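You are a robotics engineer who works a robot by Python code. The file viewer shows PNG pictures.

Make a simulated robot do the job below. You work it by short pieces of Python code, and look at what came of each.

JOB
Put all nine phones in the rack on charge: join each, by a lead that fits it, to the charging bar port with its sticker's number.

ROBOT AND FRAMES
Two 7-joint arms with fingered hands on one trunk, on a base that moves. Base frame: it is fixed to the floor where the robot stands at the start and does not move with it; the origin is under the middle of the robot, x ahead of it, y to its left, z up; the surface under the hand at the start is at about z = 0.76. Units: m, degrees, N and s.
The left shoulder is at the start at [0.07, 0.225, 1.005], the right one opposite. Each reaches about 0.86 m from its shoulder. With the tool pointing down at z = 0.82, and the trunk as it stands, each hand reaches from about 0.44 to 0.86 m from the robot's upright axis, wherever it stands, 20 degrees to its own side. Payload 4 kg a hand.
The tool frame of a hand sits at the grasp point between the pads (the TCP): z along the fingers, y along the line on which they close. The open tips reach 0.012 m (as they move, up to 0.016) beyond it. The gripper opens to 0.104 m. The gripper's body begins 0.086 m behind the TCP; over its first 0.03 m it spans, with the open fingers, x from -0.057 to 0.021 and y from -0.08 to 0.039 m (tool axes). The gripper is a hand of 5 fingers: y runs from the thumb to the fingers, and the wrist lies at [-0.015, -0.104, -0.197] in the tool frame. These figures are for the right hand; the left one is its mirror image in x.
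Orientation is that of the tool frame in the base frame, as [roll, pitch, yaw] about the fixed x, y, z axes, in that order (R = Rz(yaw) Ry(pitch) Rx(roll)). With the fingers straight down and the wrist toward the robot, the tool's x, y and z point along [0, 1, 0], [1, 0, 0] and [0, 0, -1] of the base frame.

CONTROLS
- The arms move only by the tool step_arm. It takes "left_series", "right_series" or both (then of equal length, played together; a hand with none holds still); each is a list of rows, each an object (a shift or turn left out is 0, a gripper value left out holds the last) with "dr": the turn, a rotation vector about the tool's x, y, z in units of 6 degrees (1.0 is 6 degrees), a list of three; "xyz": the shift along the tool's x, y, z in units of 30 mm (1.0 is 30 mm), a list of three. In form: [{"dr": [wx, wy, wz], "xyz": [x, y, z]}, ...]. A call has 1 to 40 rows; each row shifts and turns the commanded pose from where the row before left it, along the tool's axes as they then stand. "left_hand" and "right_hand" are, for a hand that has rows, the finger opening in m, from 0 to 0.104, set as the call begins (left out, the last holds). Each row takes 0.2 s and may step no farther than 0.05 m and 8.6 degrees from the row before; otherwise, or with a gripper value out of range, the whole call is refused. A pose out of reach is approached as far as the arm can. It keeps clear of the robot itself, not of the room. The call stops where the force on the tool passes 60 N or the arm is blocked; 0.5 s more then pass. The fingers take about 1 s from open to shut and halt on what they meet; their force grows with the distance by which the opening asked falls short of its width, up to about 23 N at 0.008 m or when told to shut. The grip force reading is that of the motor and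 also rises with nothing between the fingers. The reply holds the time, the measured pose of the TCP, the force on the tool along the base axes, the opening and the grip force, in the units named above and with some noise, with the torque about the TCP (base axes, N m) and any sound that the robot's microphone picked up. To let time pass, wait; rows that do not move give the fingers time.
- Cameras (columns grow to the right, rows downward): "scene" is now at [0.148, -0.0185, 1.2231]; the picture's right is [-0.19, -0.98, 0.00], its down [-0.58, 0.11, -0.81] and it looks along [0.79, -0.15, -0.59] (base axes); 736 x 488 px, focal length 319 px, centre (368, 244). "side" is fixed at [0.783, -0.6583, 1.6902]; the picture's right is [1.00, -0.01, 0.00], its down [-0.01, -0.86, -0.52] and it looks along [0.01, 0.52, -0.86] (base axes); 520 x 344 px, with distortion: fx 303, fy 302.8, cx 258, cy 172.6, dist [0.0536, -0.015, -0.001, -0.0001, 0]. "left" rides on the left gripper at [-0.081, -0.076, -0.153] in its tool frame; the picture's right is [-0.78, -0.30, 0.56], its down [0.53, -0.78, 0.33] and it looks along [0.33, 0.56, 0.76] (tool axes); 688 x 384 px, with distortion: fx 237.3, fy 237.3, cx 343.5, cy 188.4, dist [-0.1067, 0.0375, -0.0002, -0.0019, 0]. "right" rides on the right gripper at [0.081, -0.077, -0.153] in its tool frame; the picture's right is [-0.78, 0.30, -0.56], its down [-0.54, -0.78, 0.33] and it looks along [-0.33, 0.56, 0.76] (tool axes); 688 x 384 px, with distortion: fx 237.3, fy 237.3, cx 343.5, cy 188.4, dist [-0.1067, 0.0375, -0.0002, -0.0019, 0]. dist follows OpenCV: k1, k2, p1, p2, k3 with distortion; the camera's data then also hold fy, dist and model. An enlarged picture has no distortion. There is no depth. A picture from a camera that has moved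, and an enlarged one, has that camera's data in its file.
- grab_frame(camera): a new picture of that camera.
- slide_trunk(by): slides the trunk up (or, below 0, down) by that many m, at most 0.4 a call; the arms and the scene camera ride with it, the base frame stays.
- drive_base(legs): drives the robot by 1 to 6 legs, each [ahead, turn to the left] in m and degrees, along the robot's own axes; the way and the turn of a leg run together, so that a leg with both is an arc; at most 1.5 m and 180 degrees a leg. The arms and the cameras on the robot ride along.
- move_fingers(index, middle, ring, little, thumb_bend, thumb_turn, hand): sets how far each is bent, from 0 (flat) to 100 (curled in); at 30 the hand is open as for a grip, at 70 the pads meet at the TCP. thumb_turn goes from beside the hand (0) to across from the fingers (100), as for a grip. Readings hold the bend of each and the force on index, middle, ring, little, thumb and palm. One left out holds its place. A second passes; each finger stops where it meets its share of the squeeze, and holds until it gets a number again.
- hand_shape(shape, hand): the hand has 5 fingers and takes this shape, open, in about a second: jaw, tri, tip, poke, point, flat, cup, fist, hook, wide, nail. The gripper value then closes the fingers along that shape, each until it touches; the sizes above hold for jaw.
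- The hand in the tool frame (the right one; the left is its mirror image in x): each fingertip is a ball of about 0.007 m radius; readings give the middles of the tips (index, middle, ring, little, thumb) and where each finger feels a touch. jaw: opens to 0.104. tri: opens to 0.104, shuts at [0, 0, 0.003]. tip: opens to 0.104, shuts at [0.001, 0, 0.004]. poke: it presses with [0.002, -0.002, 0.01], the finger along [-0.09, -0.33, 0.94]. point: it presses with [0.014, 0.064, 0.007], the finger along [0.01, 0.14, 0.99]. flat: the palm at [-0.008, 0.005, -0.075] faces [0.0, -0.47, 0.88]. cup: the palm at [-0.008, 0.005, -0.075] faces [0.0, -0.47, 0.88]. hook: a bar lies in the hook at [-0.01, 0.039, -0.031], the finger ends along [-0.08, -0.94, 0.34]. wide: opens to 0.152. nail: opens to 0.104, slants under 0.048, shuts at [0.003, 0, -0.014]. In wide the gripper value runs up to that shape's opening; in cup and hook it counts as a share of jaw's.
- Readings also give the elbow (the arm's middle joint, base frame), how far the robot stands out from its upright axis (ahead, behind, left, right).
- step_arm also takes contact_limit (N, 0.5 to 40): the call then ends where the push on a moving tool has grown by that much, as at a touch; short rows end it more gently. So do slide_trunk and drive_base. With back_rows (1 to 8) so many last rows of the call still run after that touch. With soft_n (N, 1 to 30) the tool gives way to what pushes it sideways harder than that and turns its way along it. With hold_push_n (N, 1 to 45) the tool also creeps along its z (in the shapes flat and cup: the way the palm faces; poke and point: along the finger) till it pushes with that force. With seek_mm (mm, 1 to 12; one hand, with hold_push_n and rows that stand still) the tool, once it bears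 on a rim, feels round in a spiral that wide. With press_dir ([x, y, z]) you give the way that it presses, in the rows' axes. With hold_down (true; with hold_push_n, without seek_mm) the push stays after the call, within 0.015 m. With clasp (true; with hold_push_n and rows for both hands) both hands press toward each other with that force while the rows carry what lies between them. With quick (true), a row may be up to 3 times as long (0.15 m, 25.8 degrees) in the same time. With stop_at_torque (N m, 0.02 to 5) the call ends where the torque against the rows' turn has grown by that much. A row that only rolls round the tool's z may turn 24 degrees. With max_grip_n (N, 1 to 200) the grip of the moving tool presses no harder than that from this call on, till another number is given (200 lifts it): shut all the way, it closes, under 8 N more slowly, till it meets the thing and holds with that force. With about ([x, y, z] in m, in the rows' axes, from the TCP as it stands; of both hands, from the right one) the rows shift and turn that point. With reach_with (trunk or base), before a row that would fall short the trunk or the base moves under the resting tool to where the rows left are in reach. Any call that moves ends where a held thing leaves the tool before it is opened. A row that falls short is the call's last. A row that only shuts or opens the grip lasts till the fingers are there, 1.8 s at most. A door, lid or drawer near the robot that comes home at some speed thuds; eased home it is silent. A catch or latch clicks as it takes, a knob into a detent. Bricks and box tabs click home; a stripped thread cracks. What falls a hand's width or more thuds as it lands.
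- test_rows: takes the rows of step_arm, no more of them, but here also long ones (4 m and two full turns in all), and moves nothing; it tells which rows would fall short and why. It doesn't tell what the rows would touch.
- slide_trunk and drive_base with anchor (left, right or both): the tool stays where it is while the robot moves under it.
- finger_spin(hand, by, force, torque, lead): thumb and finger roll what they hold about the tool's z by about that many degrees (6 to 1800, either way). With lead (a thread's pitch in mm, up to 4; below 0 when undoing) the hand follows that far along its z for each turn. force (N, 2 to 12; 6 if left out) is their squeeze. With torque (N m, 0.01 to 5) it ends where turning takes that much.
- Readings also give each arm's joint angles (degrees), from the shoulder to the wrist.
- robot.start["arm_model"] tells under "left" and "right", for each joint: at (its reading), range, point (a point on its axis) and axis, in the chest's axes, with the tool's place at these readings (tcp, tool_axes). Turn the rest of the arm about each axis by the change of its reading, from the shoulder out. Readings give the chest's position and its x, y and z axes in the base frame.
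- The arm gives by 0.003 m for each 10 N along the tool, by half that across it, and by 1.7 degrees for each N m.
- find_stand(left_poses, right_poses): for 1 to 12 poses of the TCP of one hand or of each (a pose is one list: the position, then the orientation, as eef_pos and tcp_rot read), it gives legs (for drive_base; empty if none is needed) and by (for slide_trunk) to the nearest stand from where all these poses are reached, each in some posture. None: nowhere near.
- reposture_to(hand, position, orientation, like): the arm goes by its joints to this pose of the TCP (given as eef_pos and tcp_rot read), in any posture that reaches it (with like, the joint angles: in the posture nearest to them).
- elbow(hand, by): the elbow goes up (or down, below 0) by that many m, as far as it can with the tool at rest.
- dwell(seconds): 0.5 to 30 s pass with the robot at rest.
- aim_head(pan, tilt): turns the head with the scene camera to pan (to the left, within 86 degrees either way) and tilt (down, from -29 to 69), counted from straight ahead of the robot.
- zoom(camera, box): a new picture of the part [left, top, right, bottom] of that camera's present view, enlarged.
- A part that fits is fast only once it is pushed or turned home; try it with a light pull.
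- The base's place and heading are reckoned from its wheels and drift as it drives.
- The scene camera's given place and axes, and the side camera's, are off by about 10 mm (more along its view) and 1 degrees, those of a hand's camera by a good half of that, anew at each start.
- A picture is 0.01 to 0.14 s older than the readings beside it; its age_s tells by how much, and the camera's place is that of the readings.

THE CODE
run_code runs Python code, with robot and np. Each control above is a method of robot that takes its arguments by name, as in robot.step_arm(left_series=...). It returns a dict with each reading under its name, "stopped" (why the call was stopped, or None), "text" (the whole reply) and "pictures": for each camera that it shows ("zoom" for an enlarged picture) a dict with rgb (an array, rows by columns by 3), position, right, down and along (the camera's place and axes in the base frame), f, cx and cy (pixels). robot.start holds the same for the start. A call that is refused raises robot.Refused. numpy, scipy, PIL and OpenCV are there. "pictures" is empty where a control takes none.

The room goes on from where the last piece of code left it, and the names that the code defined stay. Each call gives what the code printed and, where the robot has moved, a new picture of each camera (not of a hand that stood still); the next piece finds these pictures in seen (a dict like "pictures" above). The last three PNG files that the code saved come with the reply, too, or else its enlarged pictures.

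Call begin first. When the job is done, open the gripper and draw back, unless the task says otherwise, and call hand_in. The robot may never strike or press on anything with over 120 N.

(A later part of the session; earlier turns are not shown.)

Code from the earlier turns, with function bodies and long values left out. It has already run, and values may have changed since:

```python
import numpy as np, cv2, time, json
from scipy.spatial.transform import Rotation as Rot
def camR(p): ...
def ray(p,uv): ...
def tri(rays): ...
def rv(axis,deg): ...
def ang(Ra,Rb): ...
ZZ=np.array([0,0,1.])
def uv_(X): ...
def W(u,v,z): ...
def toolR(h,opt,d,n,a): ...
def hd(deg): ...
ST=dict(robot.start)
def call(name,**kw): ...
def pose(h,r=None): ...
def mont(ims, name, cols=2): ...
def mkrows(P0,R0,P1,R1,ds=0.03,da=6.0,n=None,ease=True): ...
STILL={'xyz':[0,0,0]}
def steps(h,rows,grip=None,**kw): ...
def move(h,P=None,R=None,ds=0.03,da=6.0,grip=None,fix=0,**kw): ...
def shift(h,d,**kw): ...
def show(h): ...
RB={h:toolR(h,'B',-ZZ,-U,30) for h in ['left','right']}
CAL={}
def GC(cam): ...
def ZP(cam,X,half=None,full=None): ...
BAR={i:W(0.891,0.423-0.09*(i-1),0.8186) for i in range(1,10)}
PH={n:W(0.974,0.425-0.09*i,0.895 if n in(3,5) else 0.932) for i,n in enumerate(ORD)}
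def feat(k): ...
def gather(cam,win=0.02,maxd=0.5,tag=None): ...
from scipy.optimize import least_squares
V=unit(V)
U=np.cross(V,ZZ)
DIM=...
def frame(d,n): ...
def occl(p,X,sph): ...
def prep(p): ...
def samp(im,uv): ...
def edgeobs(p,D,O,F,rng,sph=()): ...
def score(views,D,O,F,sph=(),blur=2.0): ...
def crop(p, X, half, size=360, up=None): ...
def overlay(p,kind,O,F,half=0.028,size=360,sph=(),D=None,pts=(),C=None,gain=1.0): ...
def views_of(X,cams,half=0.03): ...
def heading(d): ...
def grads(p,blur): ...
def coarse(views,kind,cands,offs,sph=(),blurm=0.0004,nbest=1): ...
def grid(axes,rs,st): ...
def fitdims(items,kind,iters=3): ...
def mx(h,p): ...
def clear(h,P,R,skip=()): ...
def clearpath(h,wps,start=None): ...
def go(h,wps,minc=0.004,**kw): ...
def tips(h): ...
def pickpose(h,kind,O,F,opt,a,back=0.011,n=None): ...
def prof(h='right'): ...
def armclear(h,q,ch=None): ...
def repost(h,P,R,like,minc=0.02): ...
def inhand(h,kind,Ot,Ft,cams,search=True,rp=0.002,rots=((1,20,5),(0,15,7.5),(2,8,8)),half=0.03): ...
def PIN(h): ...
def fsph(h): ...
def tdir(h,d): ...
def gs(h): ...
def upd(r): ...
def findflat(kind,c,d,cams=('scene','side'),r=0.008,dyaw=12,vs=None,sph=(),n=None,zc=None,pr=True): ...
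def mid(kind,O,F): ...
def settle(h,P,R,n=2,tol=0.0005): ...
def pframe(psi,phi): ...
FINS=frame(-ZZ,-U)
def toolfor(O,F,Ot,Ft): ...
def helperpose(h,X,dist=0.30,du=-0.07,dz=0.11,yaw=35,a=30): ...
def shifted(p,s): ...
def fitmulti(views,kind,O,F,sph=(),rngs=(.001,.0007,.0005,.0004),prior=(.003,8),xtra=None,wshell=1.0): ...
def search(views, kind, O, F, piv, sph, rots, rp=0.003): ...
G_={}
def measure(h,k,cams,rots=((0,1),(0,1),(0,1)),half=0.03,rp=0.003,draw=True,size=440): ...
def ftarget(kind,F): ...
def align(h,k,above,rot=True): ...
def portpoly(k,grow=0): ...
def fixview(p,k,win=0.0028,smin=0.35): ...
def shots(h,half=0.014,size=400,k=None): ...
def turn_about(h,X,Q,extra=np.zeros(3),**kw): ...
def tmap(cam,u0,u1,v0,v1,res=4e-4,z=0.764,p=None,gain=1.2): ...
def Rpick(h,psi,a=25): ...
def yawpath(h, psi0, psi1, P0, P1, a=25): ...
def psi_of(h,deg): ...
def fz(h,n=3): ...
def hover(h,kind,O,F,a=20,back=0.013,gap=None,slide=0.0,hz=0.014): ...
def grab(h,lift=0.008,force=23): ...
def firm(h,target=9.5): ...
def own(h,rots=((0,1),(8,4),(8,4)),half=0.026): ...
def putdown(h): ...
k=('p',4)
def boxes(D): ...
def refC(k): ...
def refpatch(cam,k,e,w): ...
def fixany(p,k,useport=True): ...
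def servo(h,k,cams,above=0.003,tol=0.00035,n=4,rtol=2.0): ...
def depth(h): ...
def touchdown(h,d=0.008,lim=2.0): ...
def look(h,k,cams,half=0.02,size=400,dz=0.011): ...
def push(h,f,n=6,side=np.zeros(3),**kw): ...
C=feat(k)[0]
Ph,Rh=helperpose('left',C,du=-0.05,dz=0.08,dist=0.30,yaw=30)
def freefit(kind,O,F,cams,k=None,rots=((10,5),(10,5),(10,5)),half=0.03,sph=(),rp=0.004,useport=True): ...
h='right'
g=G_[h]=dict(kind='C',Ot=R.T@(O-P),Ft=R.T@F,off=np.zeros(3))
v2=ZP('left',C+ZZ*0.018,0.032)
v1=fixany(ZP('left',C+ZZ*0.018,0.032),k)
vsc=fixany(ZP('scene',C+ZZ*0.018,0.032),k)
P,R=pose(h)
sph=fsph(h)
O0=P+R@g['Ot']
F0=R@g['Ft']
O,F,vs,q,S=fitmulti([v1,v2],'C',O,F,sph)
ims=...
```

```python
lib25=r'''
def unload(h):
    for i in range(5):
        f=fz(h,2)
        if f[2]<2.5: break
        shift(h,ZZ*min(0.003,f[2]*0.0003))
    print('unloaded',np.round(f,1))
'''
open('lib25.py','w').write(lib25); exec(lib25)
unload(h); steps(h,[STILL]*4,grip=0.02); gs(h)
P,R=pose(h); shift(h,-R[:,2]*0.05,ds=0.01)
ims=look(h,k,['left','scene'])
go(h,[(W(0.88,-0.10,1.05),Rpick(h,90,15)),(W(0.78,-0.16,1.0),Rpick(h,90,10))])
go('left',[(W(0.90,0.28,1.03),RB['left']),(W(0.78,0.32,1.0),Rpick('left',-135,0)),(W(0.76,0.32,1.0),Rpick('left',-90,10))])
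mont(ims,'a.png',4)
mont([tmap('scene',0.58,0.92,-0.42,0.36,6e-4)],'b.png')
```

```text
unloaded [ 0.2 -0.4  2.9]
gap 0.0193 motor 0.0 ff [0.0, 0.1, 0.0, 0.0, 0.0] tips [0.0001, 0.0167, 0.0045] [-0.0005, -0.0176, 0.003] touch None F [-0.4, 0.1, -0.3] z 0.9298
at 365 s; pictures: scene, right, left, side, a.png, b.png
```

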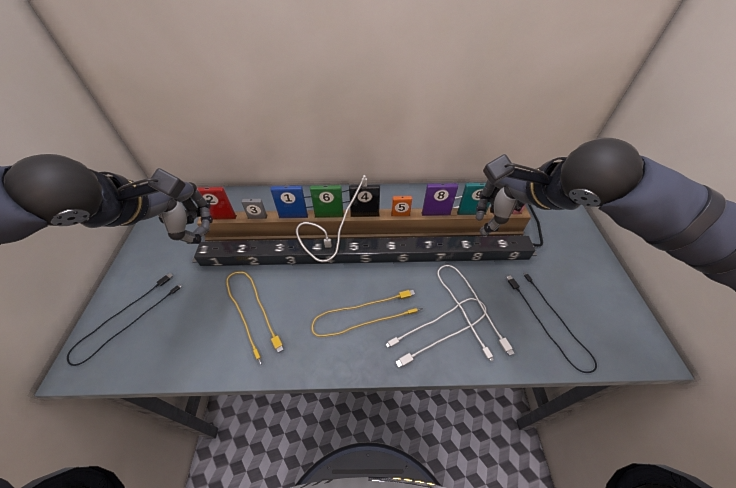

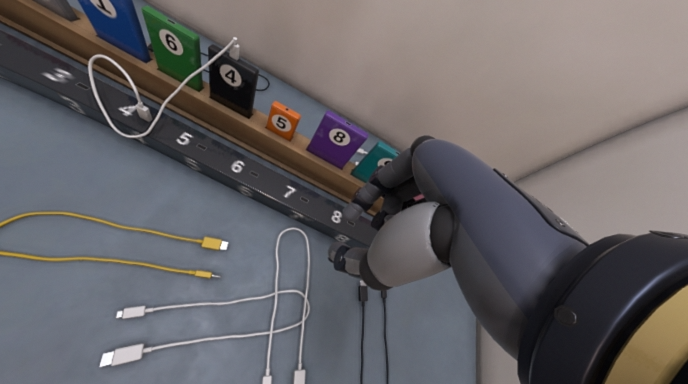

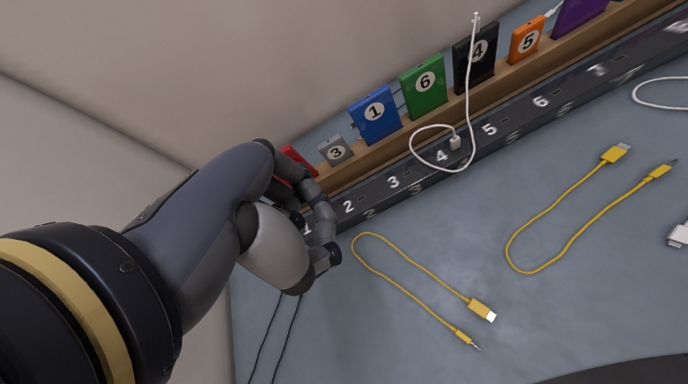

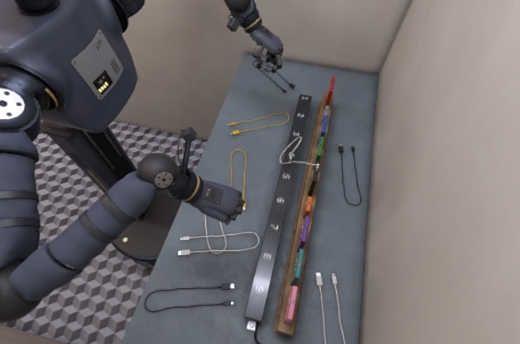

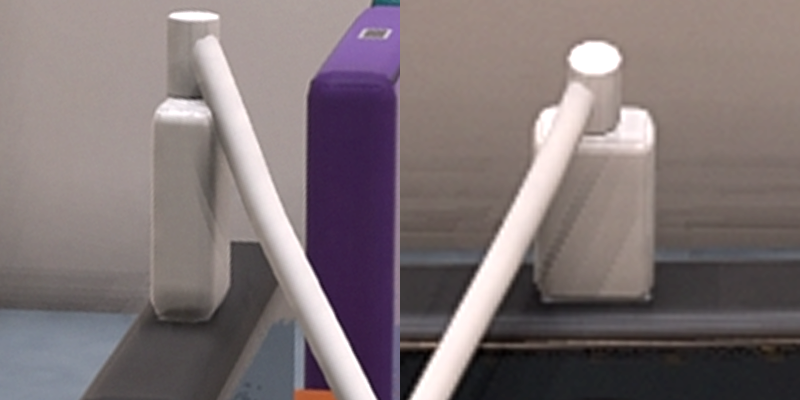

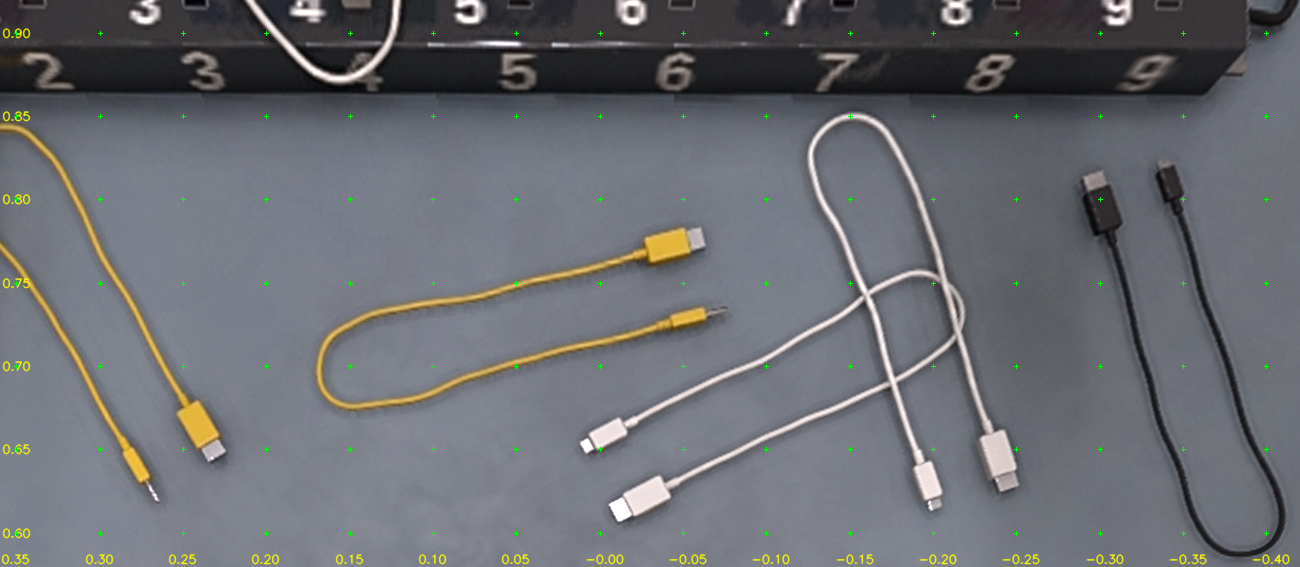

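```python
lib26=r'''
def reloc(apply=True,win=0.006):
    global U,V
    o=gather('scene',win); dt,dR=CAL['scene']
    if len(o)<5: print('reloc: too few',len(o)); return
    O=o[0]['o']+o[0]['R']@dt; Dn=np.array([x['R']@dR@x['c'] for x in o]); X=np.array([feat(x['k'])[0] for x in o]); c=np.mean([BAR[5],PH[4]],0)
    def T(x,X): return (X-c)@rv(ZZ,np.degrees(x[2])+1e-12).T+c+np.array([x[0],x[1],0])
    def res(x): e=T(x,X)-O; return (e-Dn*np.sum(e*Dn,1)[:,None]).ravel()/0.0003
    s=least_squares(res,np.zeros(3),loss='soft_l1',x_scale=1e-3); x=s.x
    print('reloc n',len(o),'shift mm',np.round(uv_([x[0],x[1],0])*1000,2),'deg',round(np.degrees(x[2]),3),'rms mm',round(float(np.sqrt(np.median(s.fun**2))*0.3),2))
    if apply:
        Q=rv(ZZ,np.degrees(x[2])+1e-12)
        for D in(BAR,PH):
            for i in D: D[i]=T(x,D[i])
        p=GC('side'); o0,R0=p['raw']; CAL['side']=(R0.T@(T(x,p['position'])-o0),R0.T@Q@camR(p))
        return x
'''
open('lib26.py','w').write(lib26); exec(lib26)
reloc(apply=False); print(ST['chest position'],ST['robot x, y, heading'])
fs=GC('side'); fc=GC('scene')
for a,b in [((320,260),(281,157)),((297,233),(291,141)),((310,222),(299,137))]: X,e=tri([ray(fc,a),ray(fs,b)]); print(uv_(X),e)
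X=W(0.9,0.13,0.85)
mont([crop(p,X,0.13,500)['rgb'] for p in views_of(X,['scene','side','right'],0.14)],'a.png',3)
```

```text
reloc n 15 shift mm [-0.03 -0.09  0.  ] deg 0.009 rms mm 0.09
[0.2855, -0.0144, 1.2097] [0.2847, -0.0183, -15.3]
[0.8571 0.1588 0.7874] [0.0022068760067678393, 0.0022068760067680214]
[0.8841 0.1997 0.8491] [0.010957180613669848, 0.010957180613669846]
[0.9022 0.1789 0.8818] [0.00493282862220159, 0.004932828622201479]
at 365 s; pictures: a.png
```

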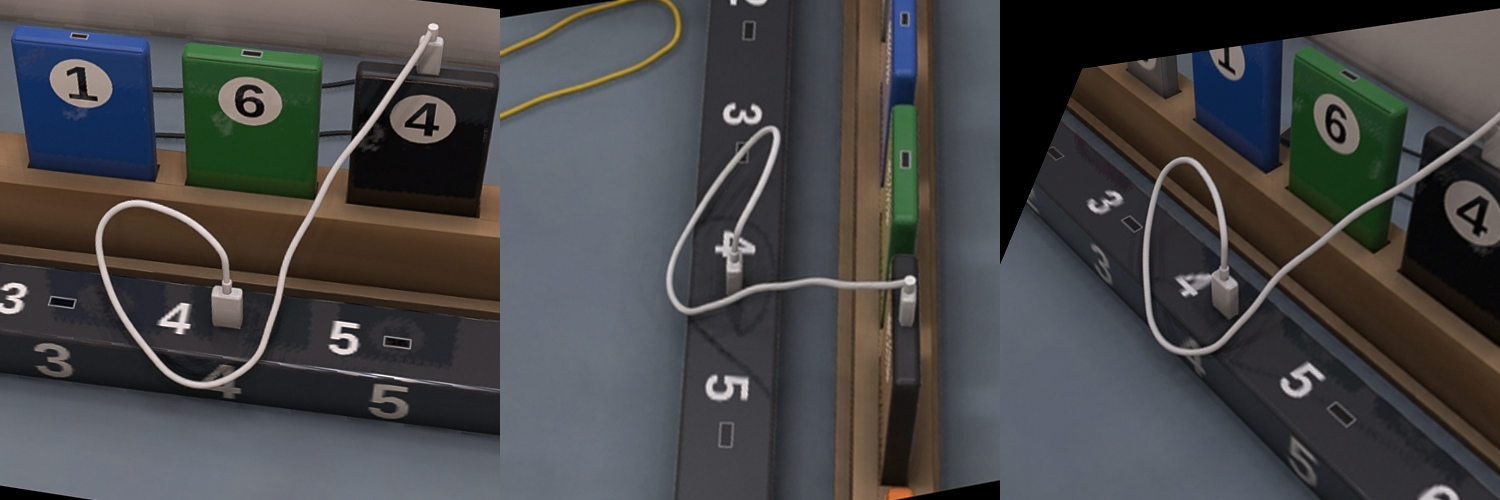

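```python
lib27=r'''
def carry_wps(h,k,psi0,a,above=0.025,zt=None,uc=0.81):
    g=G_[h]; C=feat(k)[0]; P,R=pose(h); O=uv_(P+R@g['Ot']); c=uv_(C); s=1 if h=='right' else -1
    Ftn=toolR(h,'B',U,ZZ,a).T@frame(U,ZZ); ls=DIM[g['kind']]['ls']
    zt=zt or max(c[2]+0.07,0.87); end=s*180
    tf=lambda u,v,z,psi,phi: toolfor(W(u,v,z),pframe(psi,phi),g['Ot'],Ftn)
    wps=[tf(O[0],O[1],0.83,psi0,0)]; um=min(uc,(O[0]+uc)/2+0.02)
    n=2 if abs(end-psi0)>100 else 1
    for i in range(1,n+1):
        t=i/(n+1); wps.append(tf(O[0]+(um-O[0])*min(1,t*1.5),O[1]+(c[1]-O[1])*t,0.83+(zt-0.83)*min(1,t*2),psi0+(end-psi0)*t,90*t*t*1.2))
    wps.append(tf(c[0]-0.055,c[1],zt-0.01,end,90)); wps.append(tf(c[0],c[1],c[2]+above+ls,end,90))
    return wps
def home(h,v=None,z=1.0,u=0.76):
    s=1 if h=='right' else -1; return W(u,(-0.2 if s>0 else 0.32) if v is None else v,z),Rpick(h,s*90,10)
def tohelper(h,k,**kw):
    C=feat(k)[0]; d=dict(du=-0.05,dz=0.11,yaw=33) if k[0]=='b' else dict(du=-0.045,dz=0.075 if C[2]>0.9 else 0.10,yaw=30); d.update(kw)
    Ph,Rh=helperpose(h,C,**d); s=1 if h=='right' else -1; P,R=pose(h); wps=[]
    pre=uv_(Ph); pre=W(min(pre[0],0.88),pre[1]-s*0.04,max(pre[2],1.0)+0.02)
    if ang(R,Rh)>70: wps+=[((P+pre)/2+ZZ*0.02,Rpick(h,s*135,0)),(pre,RB[h])]
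    go(h,wps+[(Ph+ZZ*0.04-V*s*0.02,Rh),(Ph,Rh)],minc=0.008); print('helper',uv_(Ph))
def fromhelper(h,**kw):
    s=1 if h=='right' else -1; P,R=pose(h); p=uv_(P); Pe,Re=home(h,**kw); z=max(p[2]+0.05,1.03)
    go(h,[(W(p[0]-0.02,p[1]-s*0.02,z),R),(W(0.86,(p[1]+uv_(Pe)[1])/2,z),RB[h]),(Pe+ZZ*0.02+U*0.03,Rpick(h,s*135,0)),(Pe,Re)])
def press(h,k,cams,fs=(5,9,12,14,15),gmax=18):
    g=G_[h]; ims=[]; gap0=ST[h+'_finger_gap']; side=np.zeros(3); ls=DIM[g['kind']]['ls']*1000
    for f in fs:
        r=push(h,f,n=7,side=side,grip=0.0,max_grip_n=float(min(gmax,max(g.get('gmin',13),f*1.9))))
        F=np.array(r[h+'_mean force']); F[2]=0; side=F*0.0004 if np.linalg.norm(F)>0.7 else np.zeros(3)
        if np.linalg.norm(side)>0.001: side*=0.001/np.linalg.norm(side)
        ims+=look(h,k,cams[:1],size=300)
        if r.get('heard')=='snap': g['snap']=True; break
        if r[h+'_finger_gap']<gap0-0.0018 or depth(h)>ls+9: print('SLIPPING'); break
    return ims
def release(h,gap=None,back=0.05):
    g=G_[h]; unload(h); steps(h,[STILL]*4,grip=gap or DIM[g['kind']]['W']+0.014)
    shift(h,ZZ*0.004); shift(h,-U*back+ZZ*0.02,ds=0.01); shift(h,-U*0.03+ZZ*0.05,ds=0.02)
def tohome(h,**kw):
    s=1 if h=='right' else -1; P,R=pose(h); p=uv_(P); Pe,Re=home(h,**kw); e=uv_(Pe)
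    go(h,[(W((p[0]+e[0])/2,(p[1]+e[1])/2,max(p[2]+0.03,(p[2]+e[2])/2)),Rpick(h,s*140,0)),(Pe,Re)])
'''
open('lib27.py','w').write(lib27); exec(lib27)
h='left'
O,F,vs=findflat('A',W(0.7715,-0.0405,0),hd(-75.6),cams=['scene'],r=0.003,dyaw=4)
go('right',[home('right',v=-0.30,z=1.03)])
call('hand_shape',shape='nail',hand=h); steps(h,[STILL]*3,grip=0.026)
go(h,[(W(0.75,0.10,0.93),Rpick(h,-80,20))])
ims=hover(h,'A',O,F,a=22,back=0.015); show(h)
ims+=grab(h)
mont(ims,'a.png',4)
```

```text
A score 0.6 mid [ 0.7721 -0.0402  0.7635] hd -76.9 [(232, 0.65)]
A score 0.71 mid [ 0.7731 -0.0408  0.7635] hd -75.1 [(161, 1.0)]
left uvz [ 0.7724 -0.0413  0.7651] q [  67.6    7.7 -113.3   91.6   18.9  -67.4  134.2] elbow [0.6565 0.3018 1.0764] F [-0.2, 0.2, -0.7] gap 0.0254 ff [0.0, 0.0, 0.0, 0.0, 0.0, 0.0] chest z 1.2081
touch True tip z [0.7709 0.7723] [0.1, 0.0, 0.0, 0.0, 0.9, 0.1]
LANDED HIGH
at 378 s; pictures: scene, right, left, side, a.png
```

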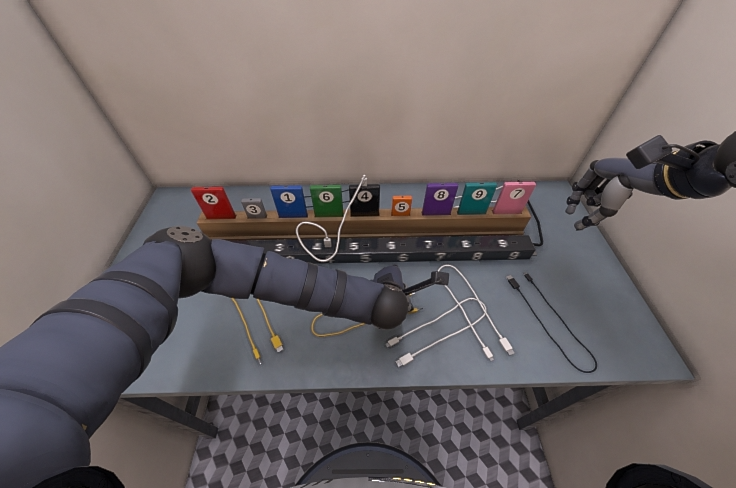

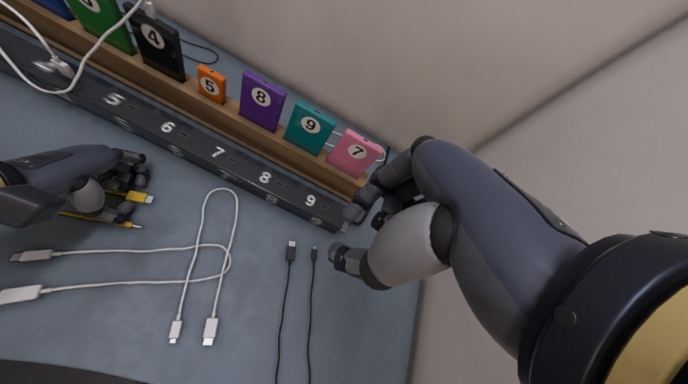

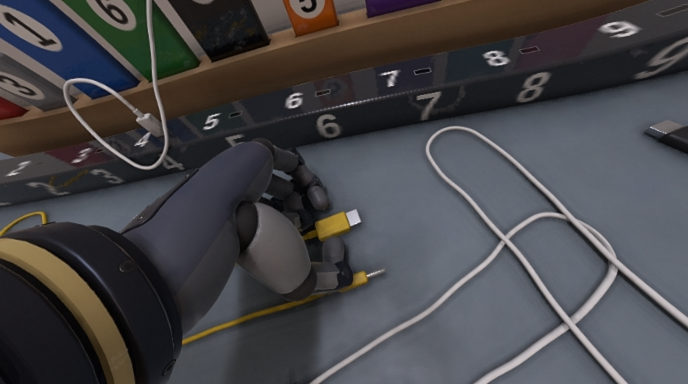

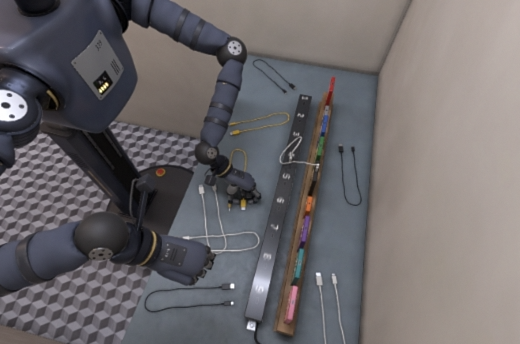

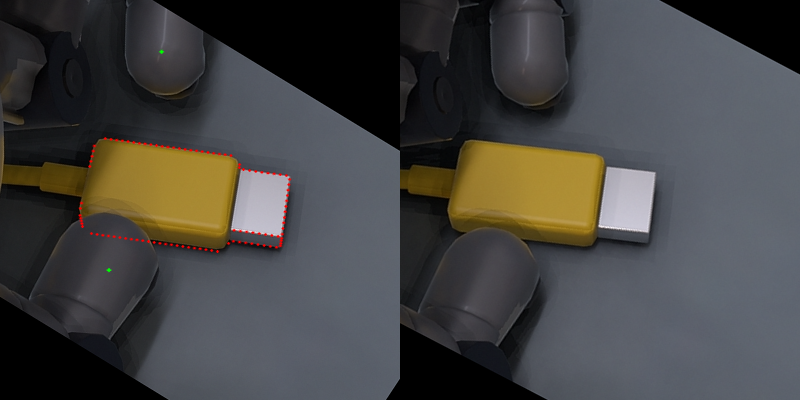

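```python
lib28=r'''
def spread(h,kind,O,F,a=10,back=0.011,to=0.095,gap=None,bias=0.0):
    P0,R0=pose(h)
    if min(tips(h)[[0,4],2])<0.80: shift(h,ZZ*0.04)
    if ST[h+'_shape']!='tip': call('hand_shape',shape='tip',hand=h)
    gap=gap or DIM[kind]['W']+0.008
    steps(h,[STILL]*4,grip=gap); P,R=pickpose(h,kind,O,F,'B',a,back); P0,R0=pose(h)
    go(h,[(P+ZZ*max(0.04,min(0.1,P0[2]-P[2])),R),(P+ZZ*0.014,R)],minc=0.002)
    O,F,vs=findflat(kind,mid(kind,O,F),F[:,0],cams=[h],r=0.004,dyaw=8,sph=fsph(h),pr=False)
    P,R=pickpose(h,kind,O,F,'B',a,back); settle(h,P+ZZ*0.009,R)
    r=call('step_arm',contact_limit=2.5,**{h+'_series':mkrows(P+ZZ*0.009,R,P-ZZ*0.004,R,0.002,ease=False)}); print('spread tip z',tips(h)[[0,4],2],r[h+'_finger forces'])
    shift(h,ZZ*0.0015)
    for gp in np.arange(gap+0.012,to+0.001,0.012): steps(h,[STILL]*1,grip=float(gp))
    shift(h,ZZ*0.04,ds=0.015)
    return O,F
'''
open('lib28.py','w').write(lib28); exec(lib28)
O,F=spread(h,'A',G_[h]['Ow'],G_[h]['Fw'])
ims=hover(h,'A',O,F,a=22,back=0.015); show(h)
ims+=grab(h)
mont(ims,'a.png',4)
```

```text
spread tip z [0.7683 0.7692] [0.1, 0.1, 0.1, 0.0, 0.7, 0.0]
A score 0.73 mid [ 0.7725 -0.0412  0.7635] hd -74.9 [(184, 1.0)]
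left uvz [ 0.773  -0.0432  0.7658] q [  66.1    7.8 -111.1   91.5   18.1  -69.3  133.7] elbow [0.6534 0.2978 1.065 ] F [0.3, 0.3, -0.7] gap 0.026 ff [0.1, 0.1, 0.1, 0.0, 0.1, 0.0] chest z 1.2058
touch True tip z [0.7677 0.7683] [0.1, 0.0, 0.1, 0.0, 1.2, 0.0]
gap 0.0121 motor 5.0 ff [7.0, 0.0, 0.0, 0.0, 5.4] tips [-0.0041, 0.0127, -0.0138] [-0.0031, -0.0133, -0.0151] touch ([-0.0007, 0.0082, -0.0097], [-0.0019, -0.009, -0.0136]) F [0.9, 0.2, 4.2] z 0.7538
gap 0.0128 motor 3.2 ff [2.8, 0.0, 0.0, 0.0, 2.9] tips [-0.0025, 0.0119, -0.0141] [-0.0035, -0.0149, -0.0156] touch ([-0.0022, 0.0068, -0.0126], [-0.0033, -0.0091, -0.0147]) F [0.5, 0.0, -0.2] z 0.7586
max_grip 20.5 gap 0.0105 motor 8.9 ff [8.2, 0.0, 0.0, 0.0, 8.4] tips [-0.0022, 0.0123, -0.0131] [-0.0027, -0.0145, -0.0148] touch ([-0.0017, 0.0066, -0.0113], [-0.0012, -0.0082, -0.0118]) F [0.1, -0.6, 0.0] z 0.7585
own [(148, 0.82)] pinch [-15.3   0.1   4.1] tilt a 22.5 skew 0.6 roll -0.0
at 409 s; pictures: scene, left, side, a.png
```

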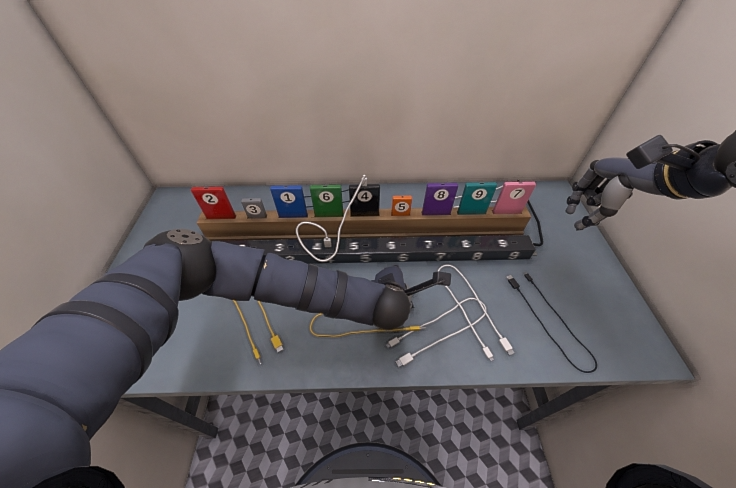

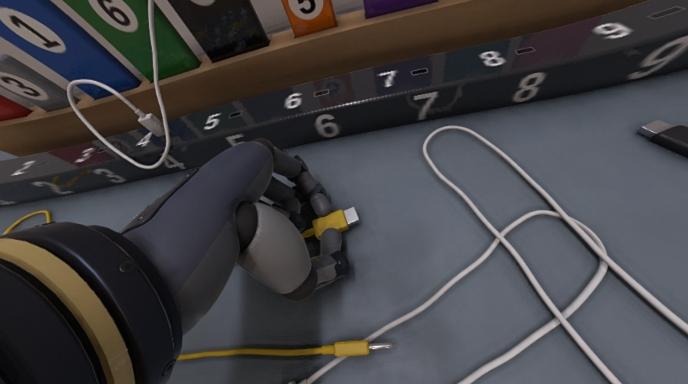

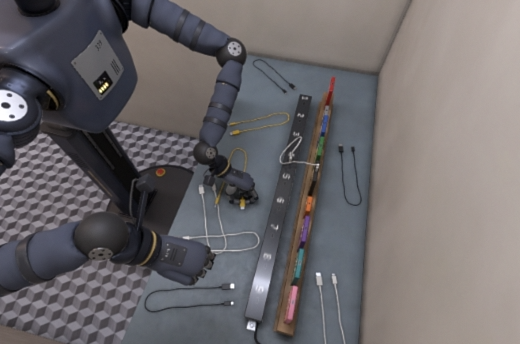

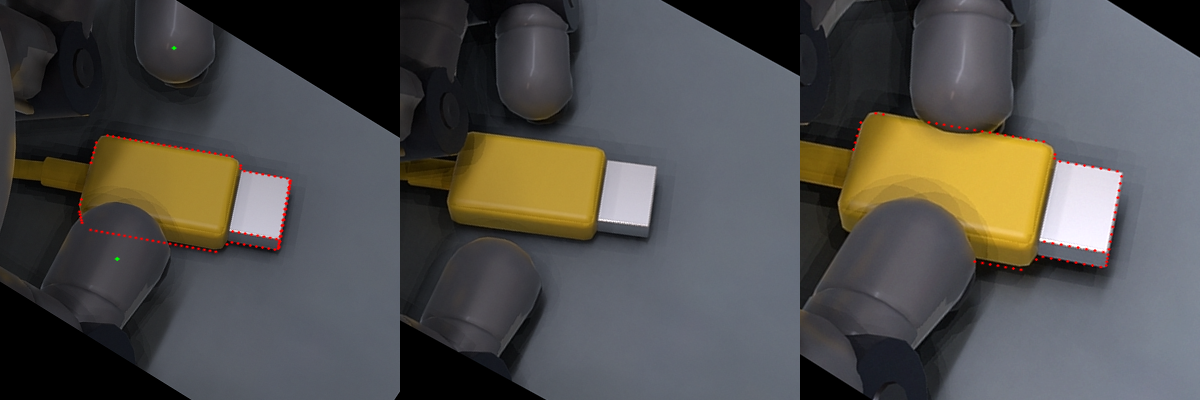

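```python
k=('b',5); g=G_[h]
go(h,carry_wps(h,k,-75,22),ds=0.02,da=5); show(h); gs(h)
tohelper('right',k)
measure(h,k,['left','right'],rots=((8,4),(8,4),(8,4))); ims=list(g['ims'])
servo(h,k,['left','right'],0.004)
mont(ims+shots(h,k=k)[1::2],'a.png',4)
```

```text
left uvz [0.9027 0.048  0.8458] q [  75.4   23.8 -121.3   90.9  -36.3  -38.4   50.4] elbow [0.6507 0.3905 1.1188] F [-0.3, 0.1, 0.5] gap 0.0106 ff [9.1, 0.0, 0.0, 0.0, 9.1, 0.0] chest z 1.2072
gap 0.0106 motor 9.3 ff [9.1, 0.0, 0.0, 0.0, 9.1] tips [-0.004, 0.0117, -0.0134] [-0.0027, -0.0145, -0.0148] touch ([-0.0006, 0.0071, -0.0099], [-0.002, -0.0093, -0.0131]) F [-0.3, 0.1, 0.5] z 0.8458
helper [ 0.9441 -0.0927  0.9028]
tip-port mm [ 3.65  0.09 25.61] rot uvz [-2.9 -2.3 -2.5] [(137, 0.77), (132, 0.27)] [(0.75, [-0.6, -0.9, -0.9]), (0.8, [-0.3, -0.1, -0.4])] S [[-0.0, 0.0], [-0.0, 0.0]] pinch [-16.7   2.9   6.9]
tip-port mm [-2.29  0.79  3.86] rot uvz [1.9 3.4 1.6] [(168, 0.85), (46, 1.0)] [('ref', 0.95, [-0.8, -1.7, 0.2]), (0.42, [-0.4, -0.1, -0.4])] S [[0.0, -0.0], [0.0, 0.1]] pinch [-16.4   3.8   5.4]
tip-port mm [0.05 0.08 4.02] rot uvz [-0.4  0.3 -0.1] [(180, 0.83), (65, 0.98)] [('ref', 0.96, [0.1, 0.2, -0.6]), (0.53, [-0.5, 0.0, -0.2])] S [[-0.0, -0.0], [0.0, 0.1]] pinch [-15.4   3.    4.1]
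at 428 s; pictures: scene, right, left, side, a.png
```

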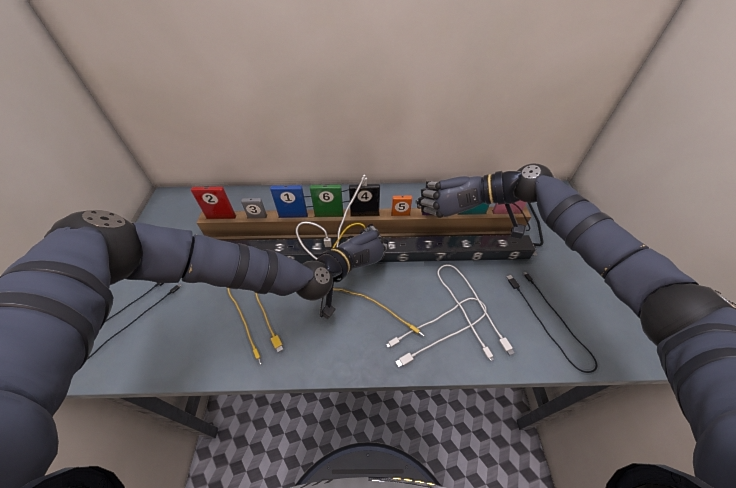

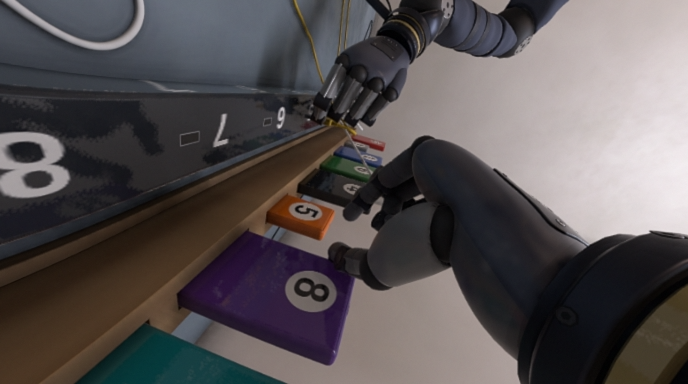

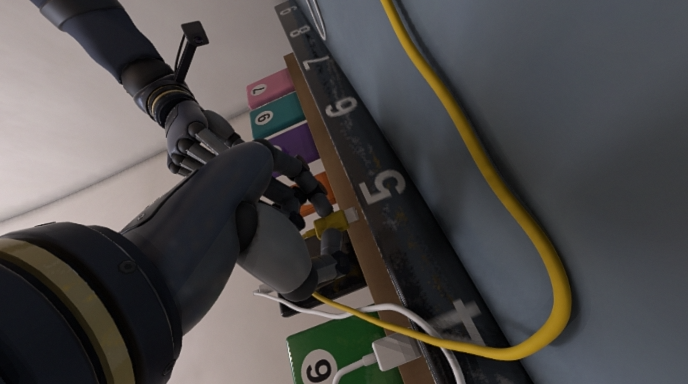

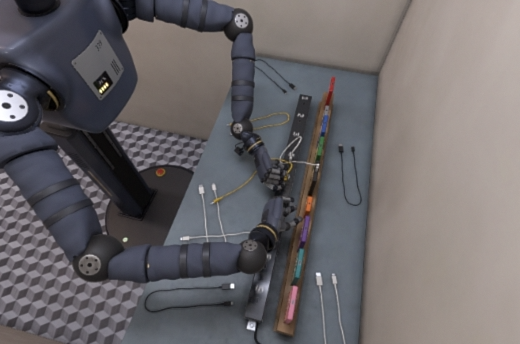

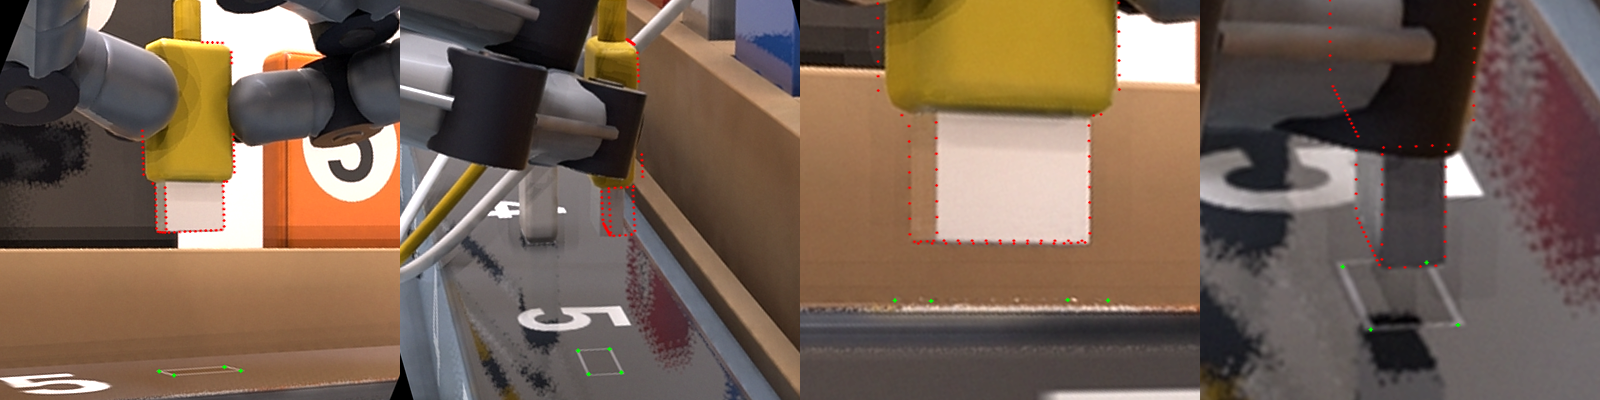

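```python
steps(h,[STILL],grip=0.0,max_grip_n=16)
touchdown(h,0.008,2.5); ims=look(h,k,['left','right'],size=300)
if depth(h)>0.6: ims+=press(h,k,['left','right'])
gs(h)
mont(ims,'a.png',4)
```

```text
touchdown True hand depth 2.6 heard None
push 5 hand depth 3.1 F [-0.3 -0.1  3.2] gap 0.0101 grip 13.2 heard None
push 9 hand depth 6.7 F [-1.  -0.4  7. ] gap 0.0095 grip 17.3 heard None
push 12 hand depth 9.2 F [-1.3 -0.1 10.2] gap 0.0092 grip 18.2 heard None
push 14 hand depth 13.7 F [-2.5  1.4 11.8] gap 0.0088 grip 18.1 heard snap
gap 0.0088 motor 18.1 ff [16.1, 0.0, 0.0, 0.1, 19.3] tips [-0.0036, 0.0111, -0.0133] [-0.003, -0.0138, -0.0154] touch ([-0.0014, 0.006, -0.0084], [-0.001, -0.0096, -0.0096]) F [-2.8, 2.2, 12.1] z 0.8077
at 440 s; pictures: scene, left, side, a.png
```

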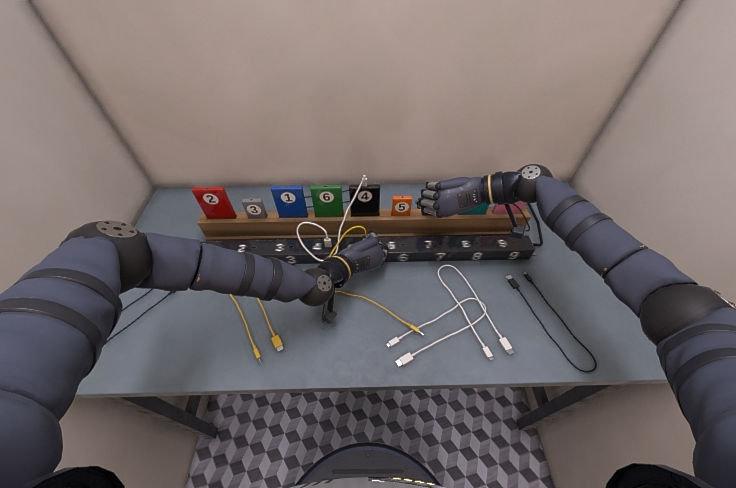

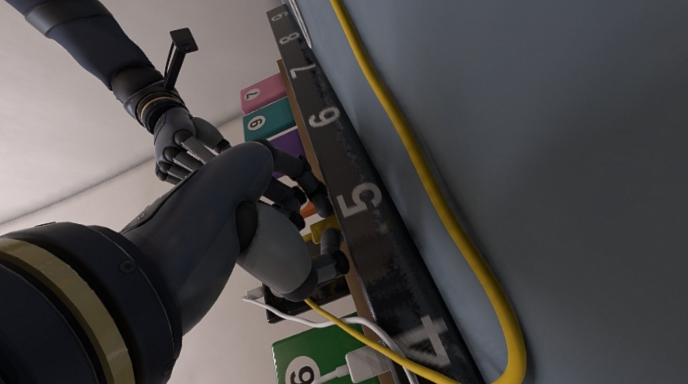

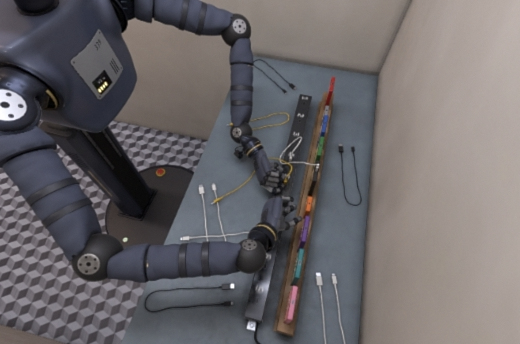

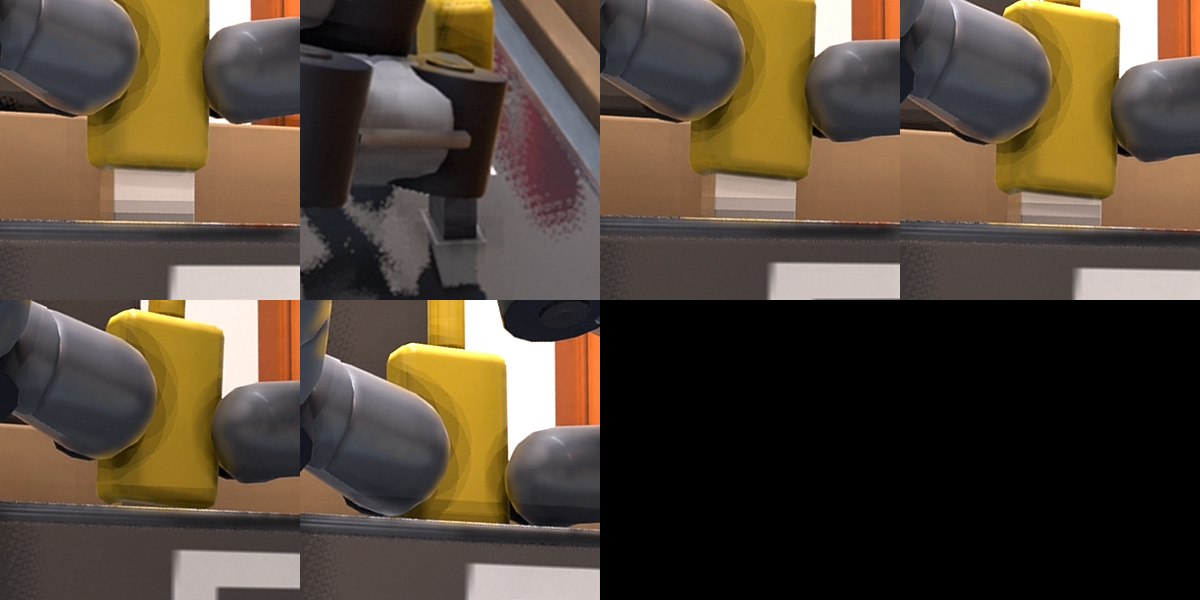

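```python
release(h); ims=look(h,k,['left','right'],size=400)
fromhelper('right',v=-0.25)
tohome(h,v=0.25,z=0.97)
mont(ims+[tmap('scene',0.62,0.78,-0.16,0.04,4e-4)],'a.png',3)
```

```text
unloaded [-2.9 -0.3  1.2]
at 462 s; pictures: scene, right, left, side, a.png
```

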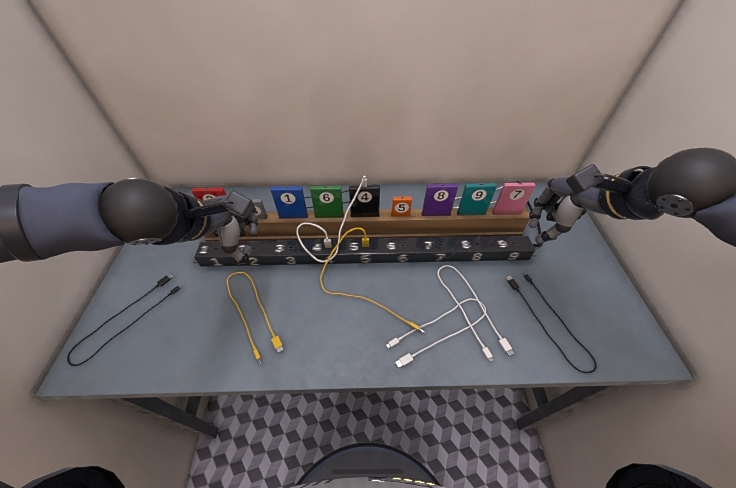

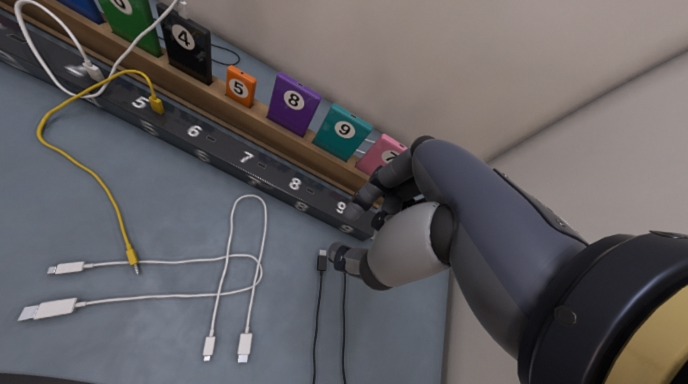

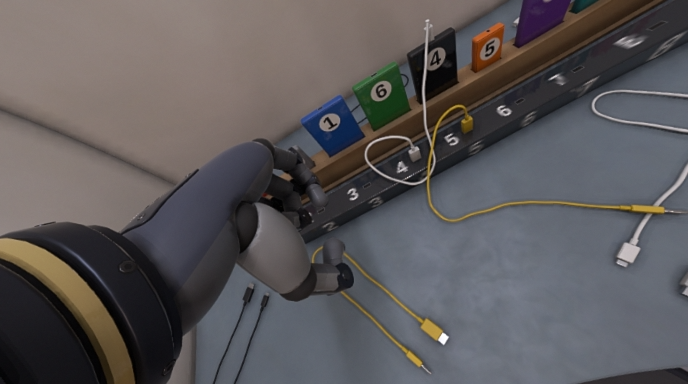

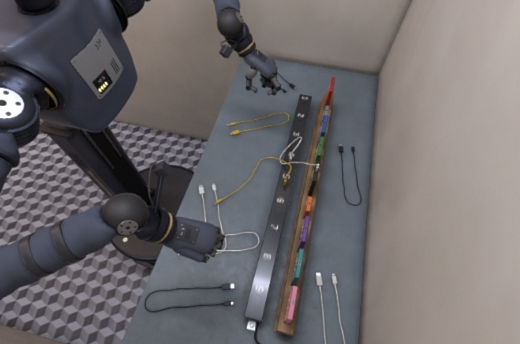

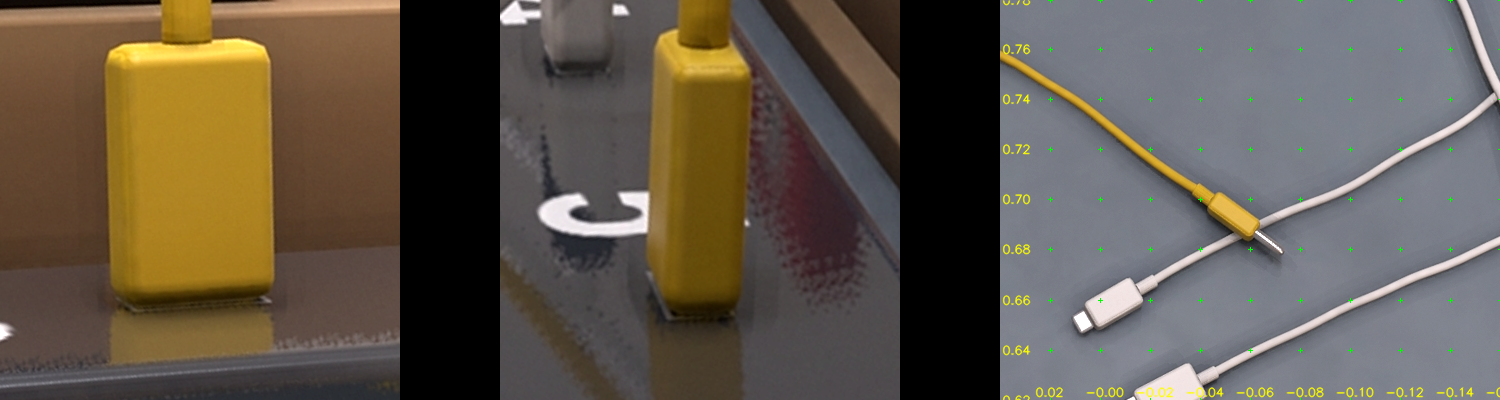

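```python
O,F,vs=findflat('R',W(0.6935,-0.0535,0),hd(-127),cams=['scene'],r=0.004,dyaw=8,zc=0.765)
O3,F3,ims=freefit('R',O,F,['scene','left','right'],rots=((10,10),(10,5),(4,4)))
print(uv_(O3),heading(F3[:,0]))
go(h,[(W(0.72,0.08,0.93),Rpick(h,-115,15))])
ims+=hover(h,'R',O,F,a=16,back=0.016); show(h)
mont(ims,'a.png',4)
```

```text
R score 0.57 mid [ 0.6929 -0.0531  0.765 ] hd -129.0 [(142, 0.48)]
tip [678.  -74.8 766.2] d [-0.5885 -0.8085 -0.0002] n [-0.126   0.0915  0.9878] [(145, 0.7), (149, 0.9), (147, 0.71)] [None, None, None] [[1.5, -0.4], [-1.8, -0.7], [-0.6, 1.8]]
[ 0.6863 -0.0634  0.7662] -126.04716460578443
R score 0.63 mid [ 0.6971 -0.056   0.7633] hd -125.0 [(134, 0.95)]
left uvz [ 0.6961 -0.0492  0.7657] q [  71.1   15.6 -115.4   98.3   27.7  -35.9   85.3] elbow [0.6575 0.3437 1.0965] F [0.2, 1.0, 0.1] gap 0.0173 ff [0.0, 0.0, 0.0, 0.1, 0.0, 0.0] chest z 1.2078
at 468 s; pictures: scene, left, side, a.png
```

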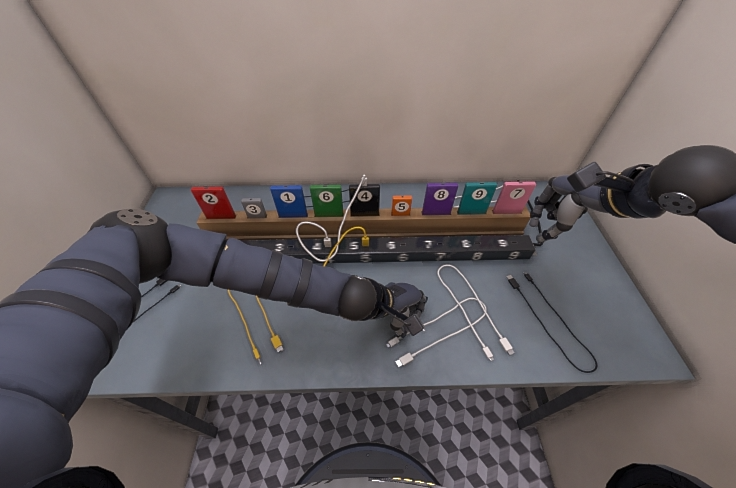

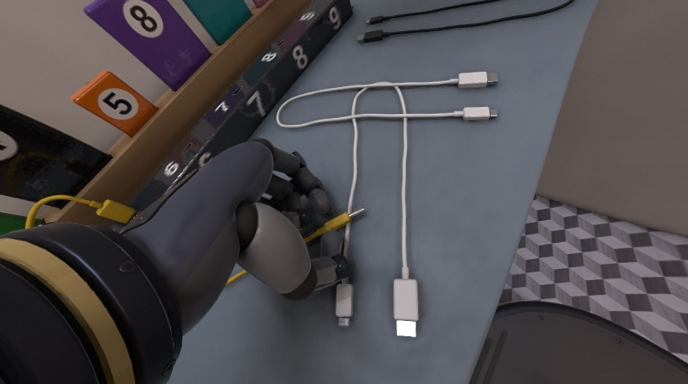

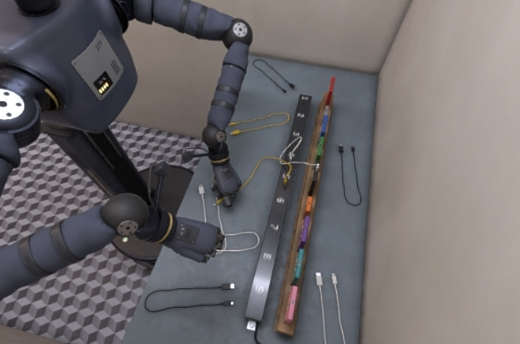

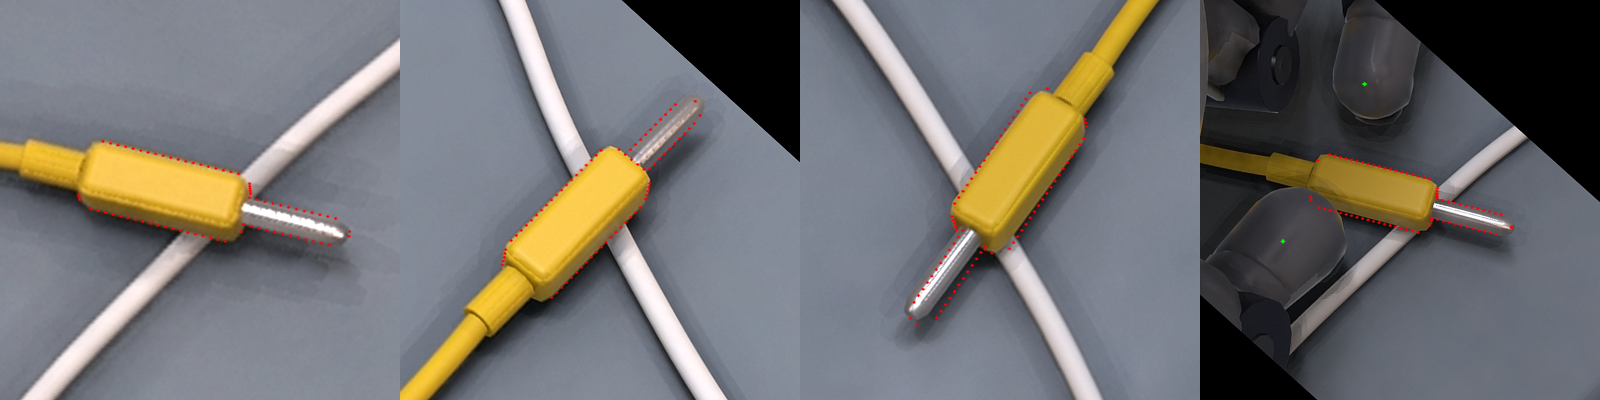

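```python
g=G_[h]
O,F,vs=findflat('R',mid('R',g['Ow'],g['Fw']),g['Fw'][:,0],cams=[h],r=0.004,dyaw=4,sph=fsph(h),zc=0.7655); g.update(Ow=O,Fw=F)
ims=grab(h,lift=0.012)
mont(ims,'a.png',4)
```

```text
R score 0.58 mid [ 0.696  -0.0556  0.7655] hd -124.7 [(133, 0.8)]
touch True tip z [0.7683 0.7696] [0.0, 0.0, 0.1, 0.0, 0.8, 0.0]
gap 0.0032 motor 5.0 ff [6.1, 0.0, 0.0, 0.0, 5.5] tips [-0.0047, 0.0059, -0.0145] [-0.0029, -0.0114, -0.0158] touch ([-0.0036, 0.0038, -0.0113], [-0.0016, -0.006, -0.0144]) F [-0.7, 0.1, 2.9] z 0.7526
gap 0.0027 motor 4.7 ff [3.9, 0.1, 0.0, 0.1, 3.8] tips [-0.0047, 0.0059, -0.0145] [-0.0022, -0.0112, -0.0161] touch ([-0.0041, 0.0009, -0.0135], [-0.0032, -0.0055, -0.0162]) F [0.2, -0.9, -0.8] z 0.7633
max_grip 9.4 gap 0.0012 motor 9.6 ff [7.8, 0.0, 0.1, 0.0, 7.8] tips [-0.0048, 0.0055, -0.0126] [-0.0026, -0.0114, -0.0155] touch ([-0.0041, 0.0034, -0.0146], [-0.0049, -0.0054, -0.0145]) F [-0.4, -0.3, 0.3] z 0.7631
own [(109, 0.68)] pinch [-12.1   1.6   0.4] tilt a 17.5 skew -3.5 roll -2.5
at 477 s; pictures: scene, left, side, a.png
```

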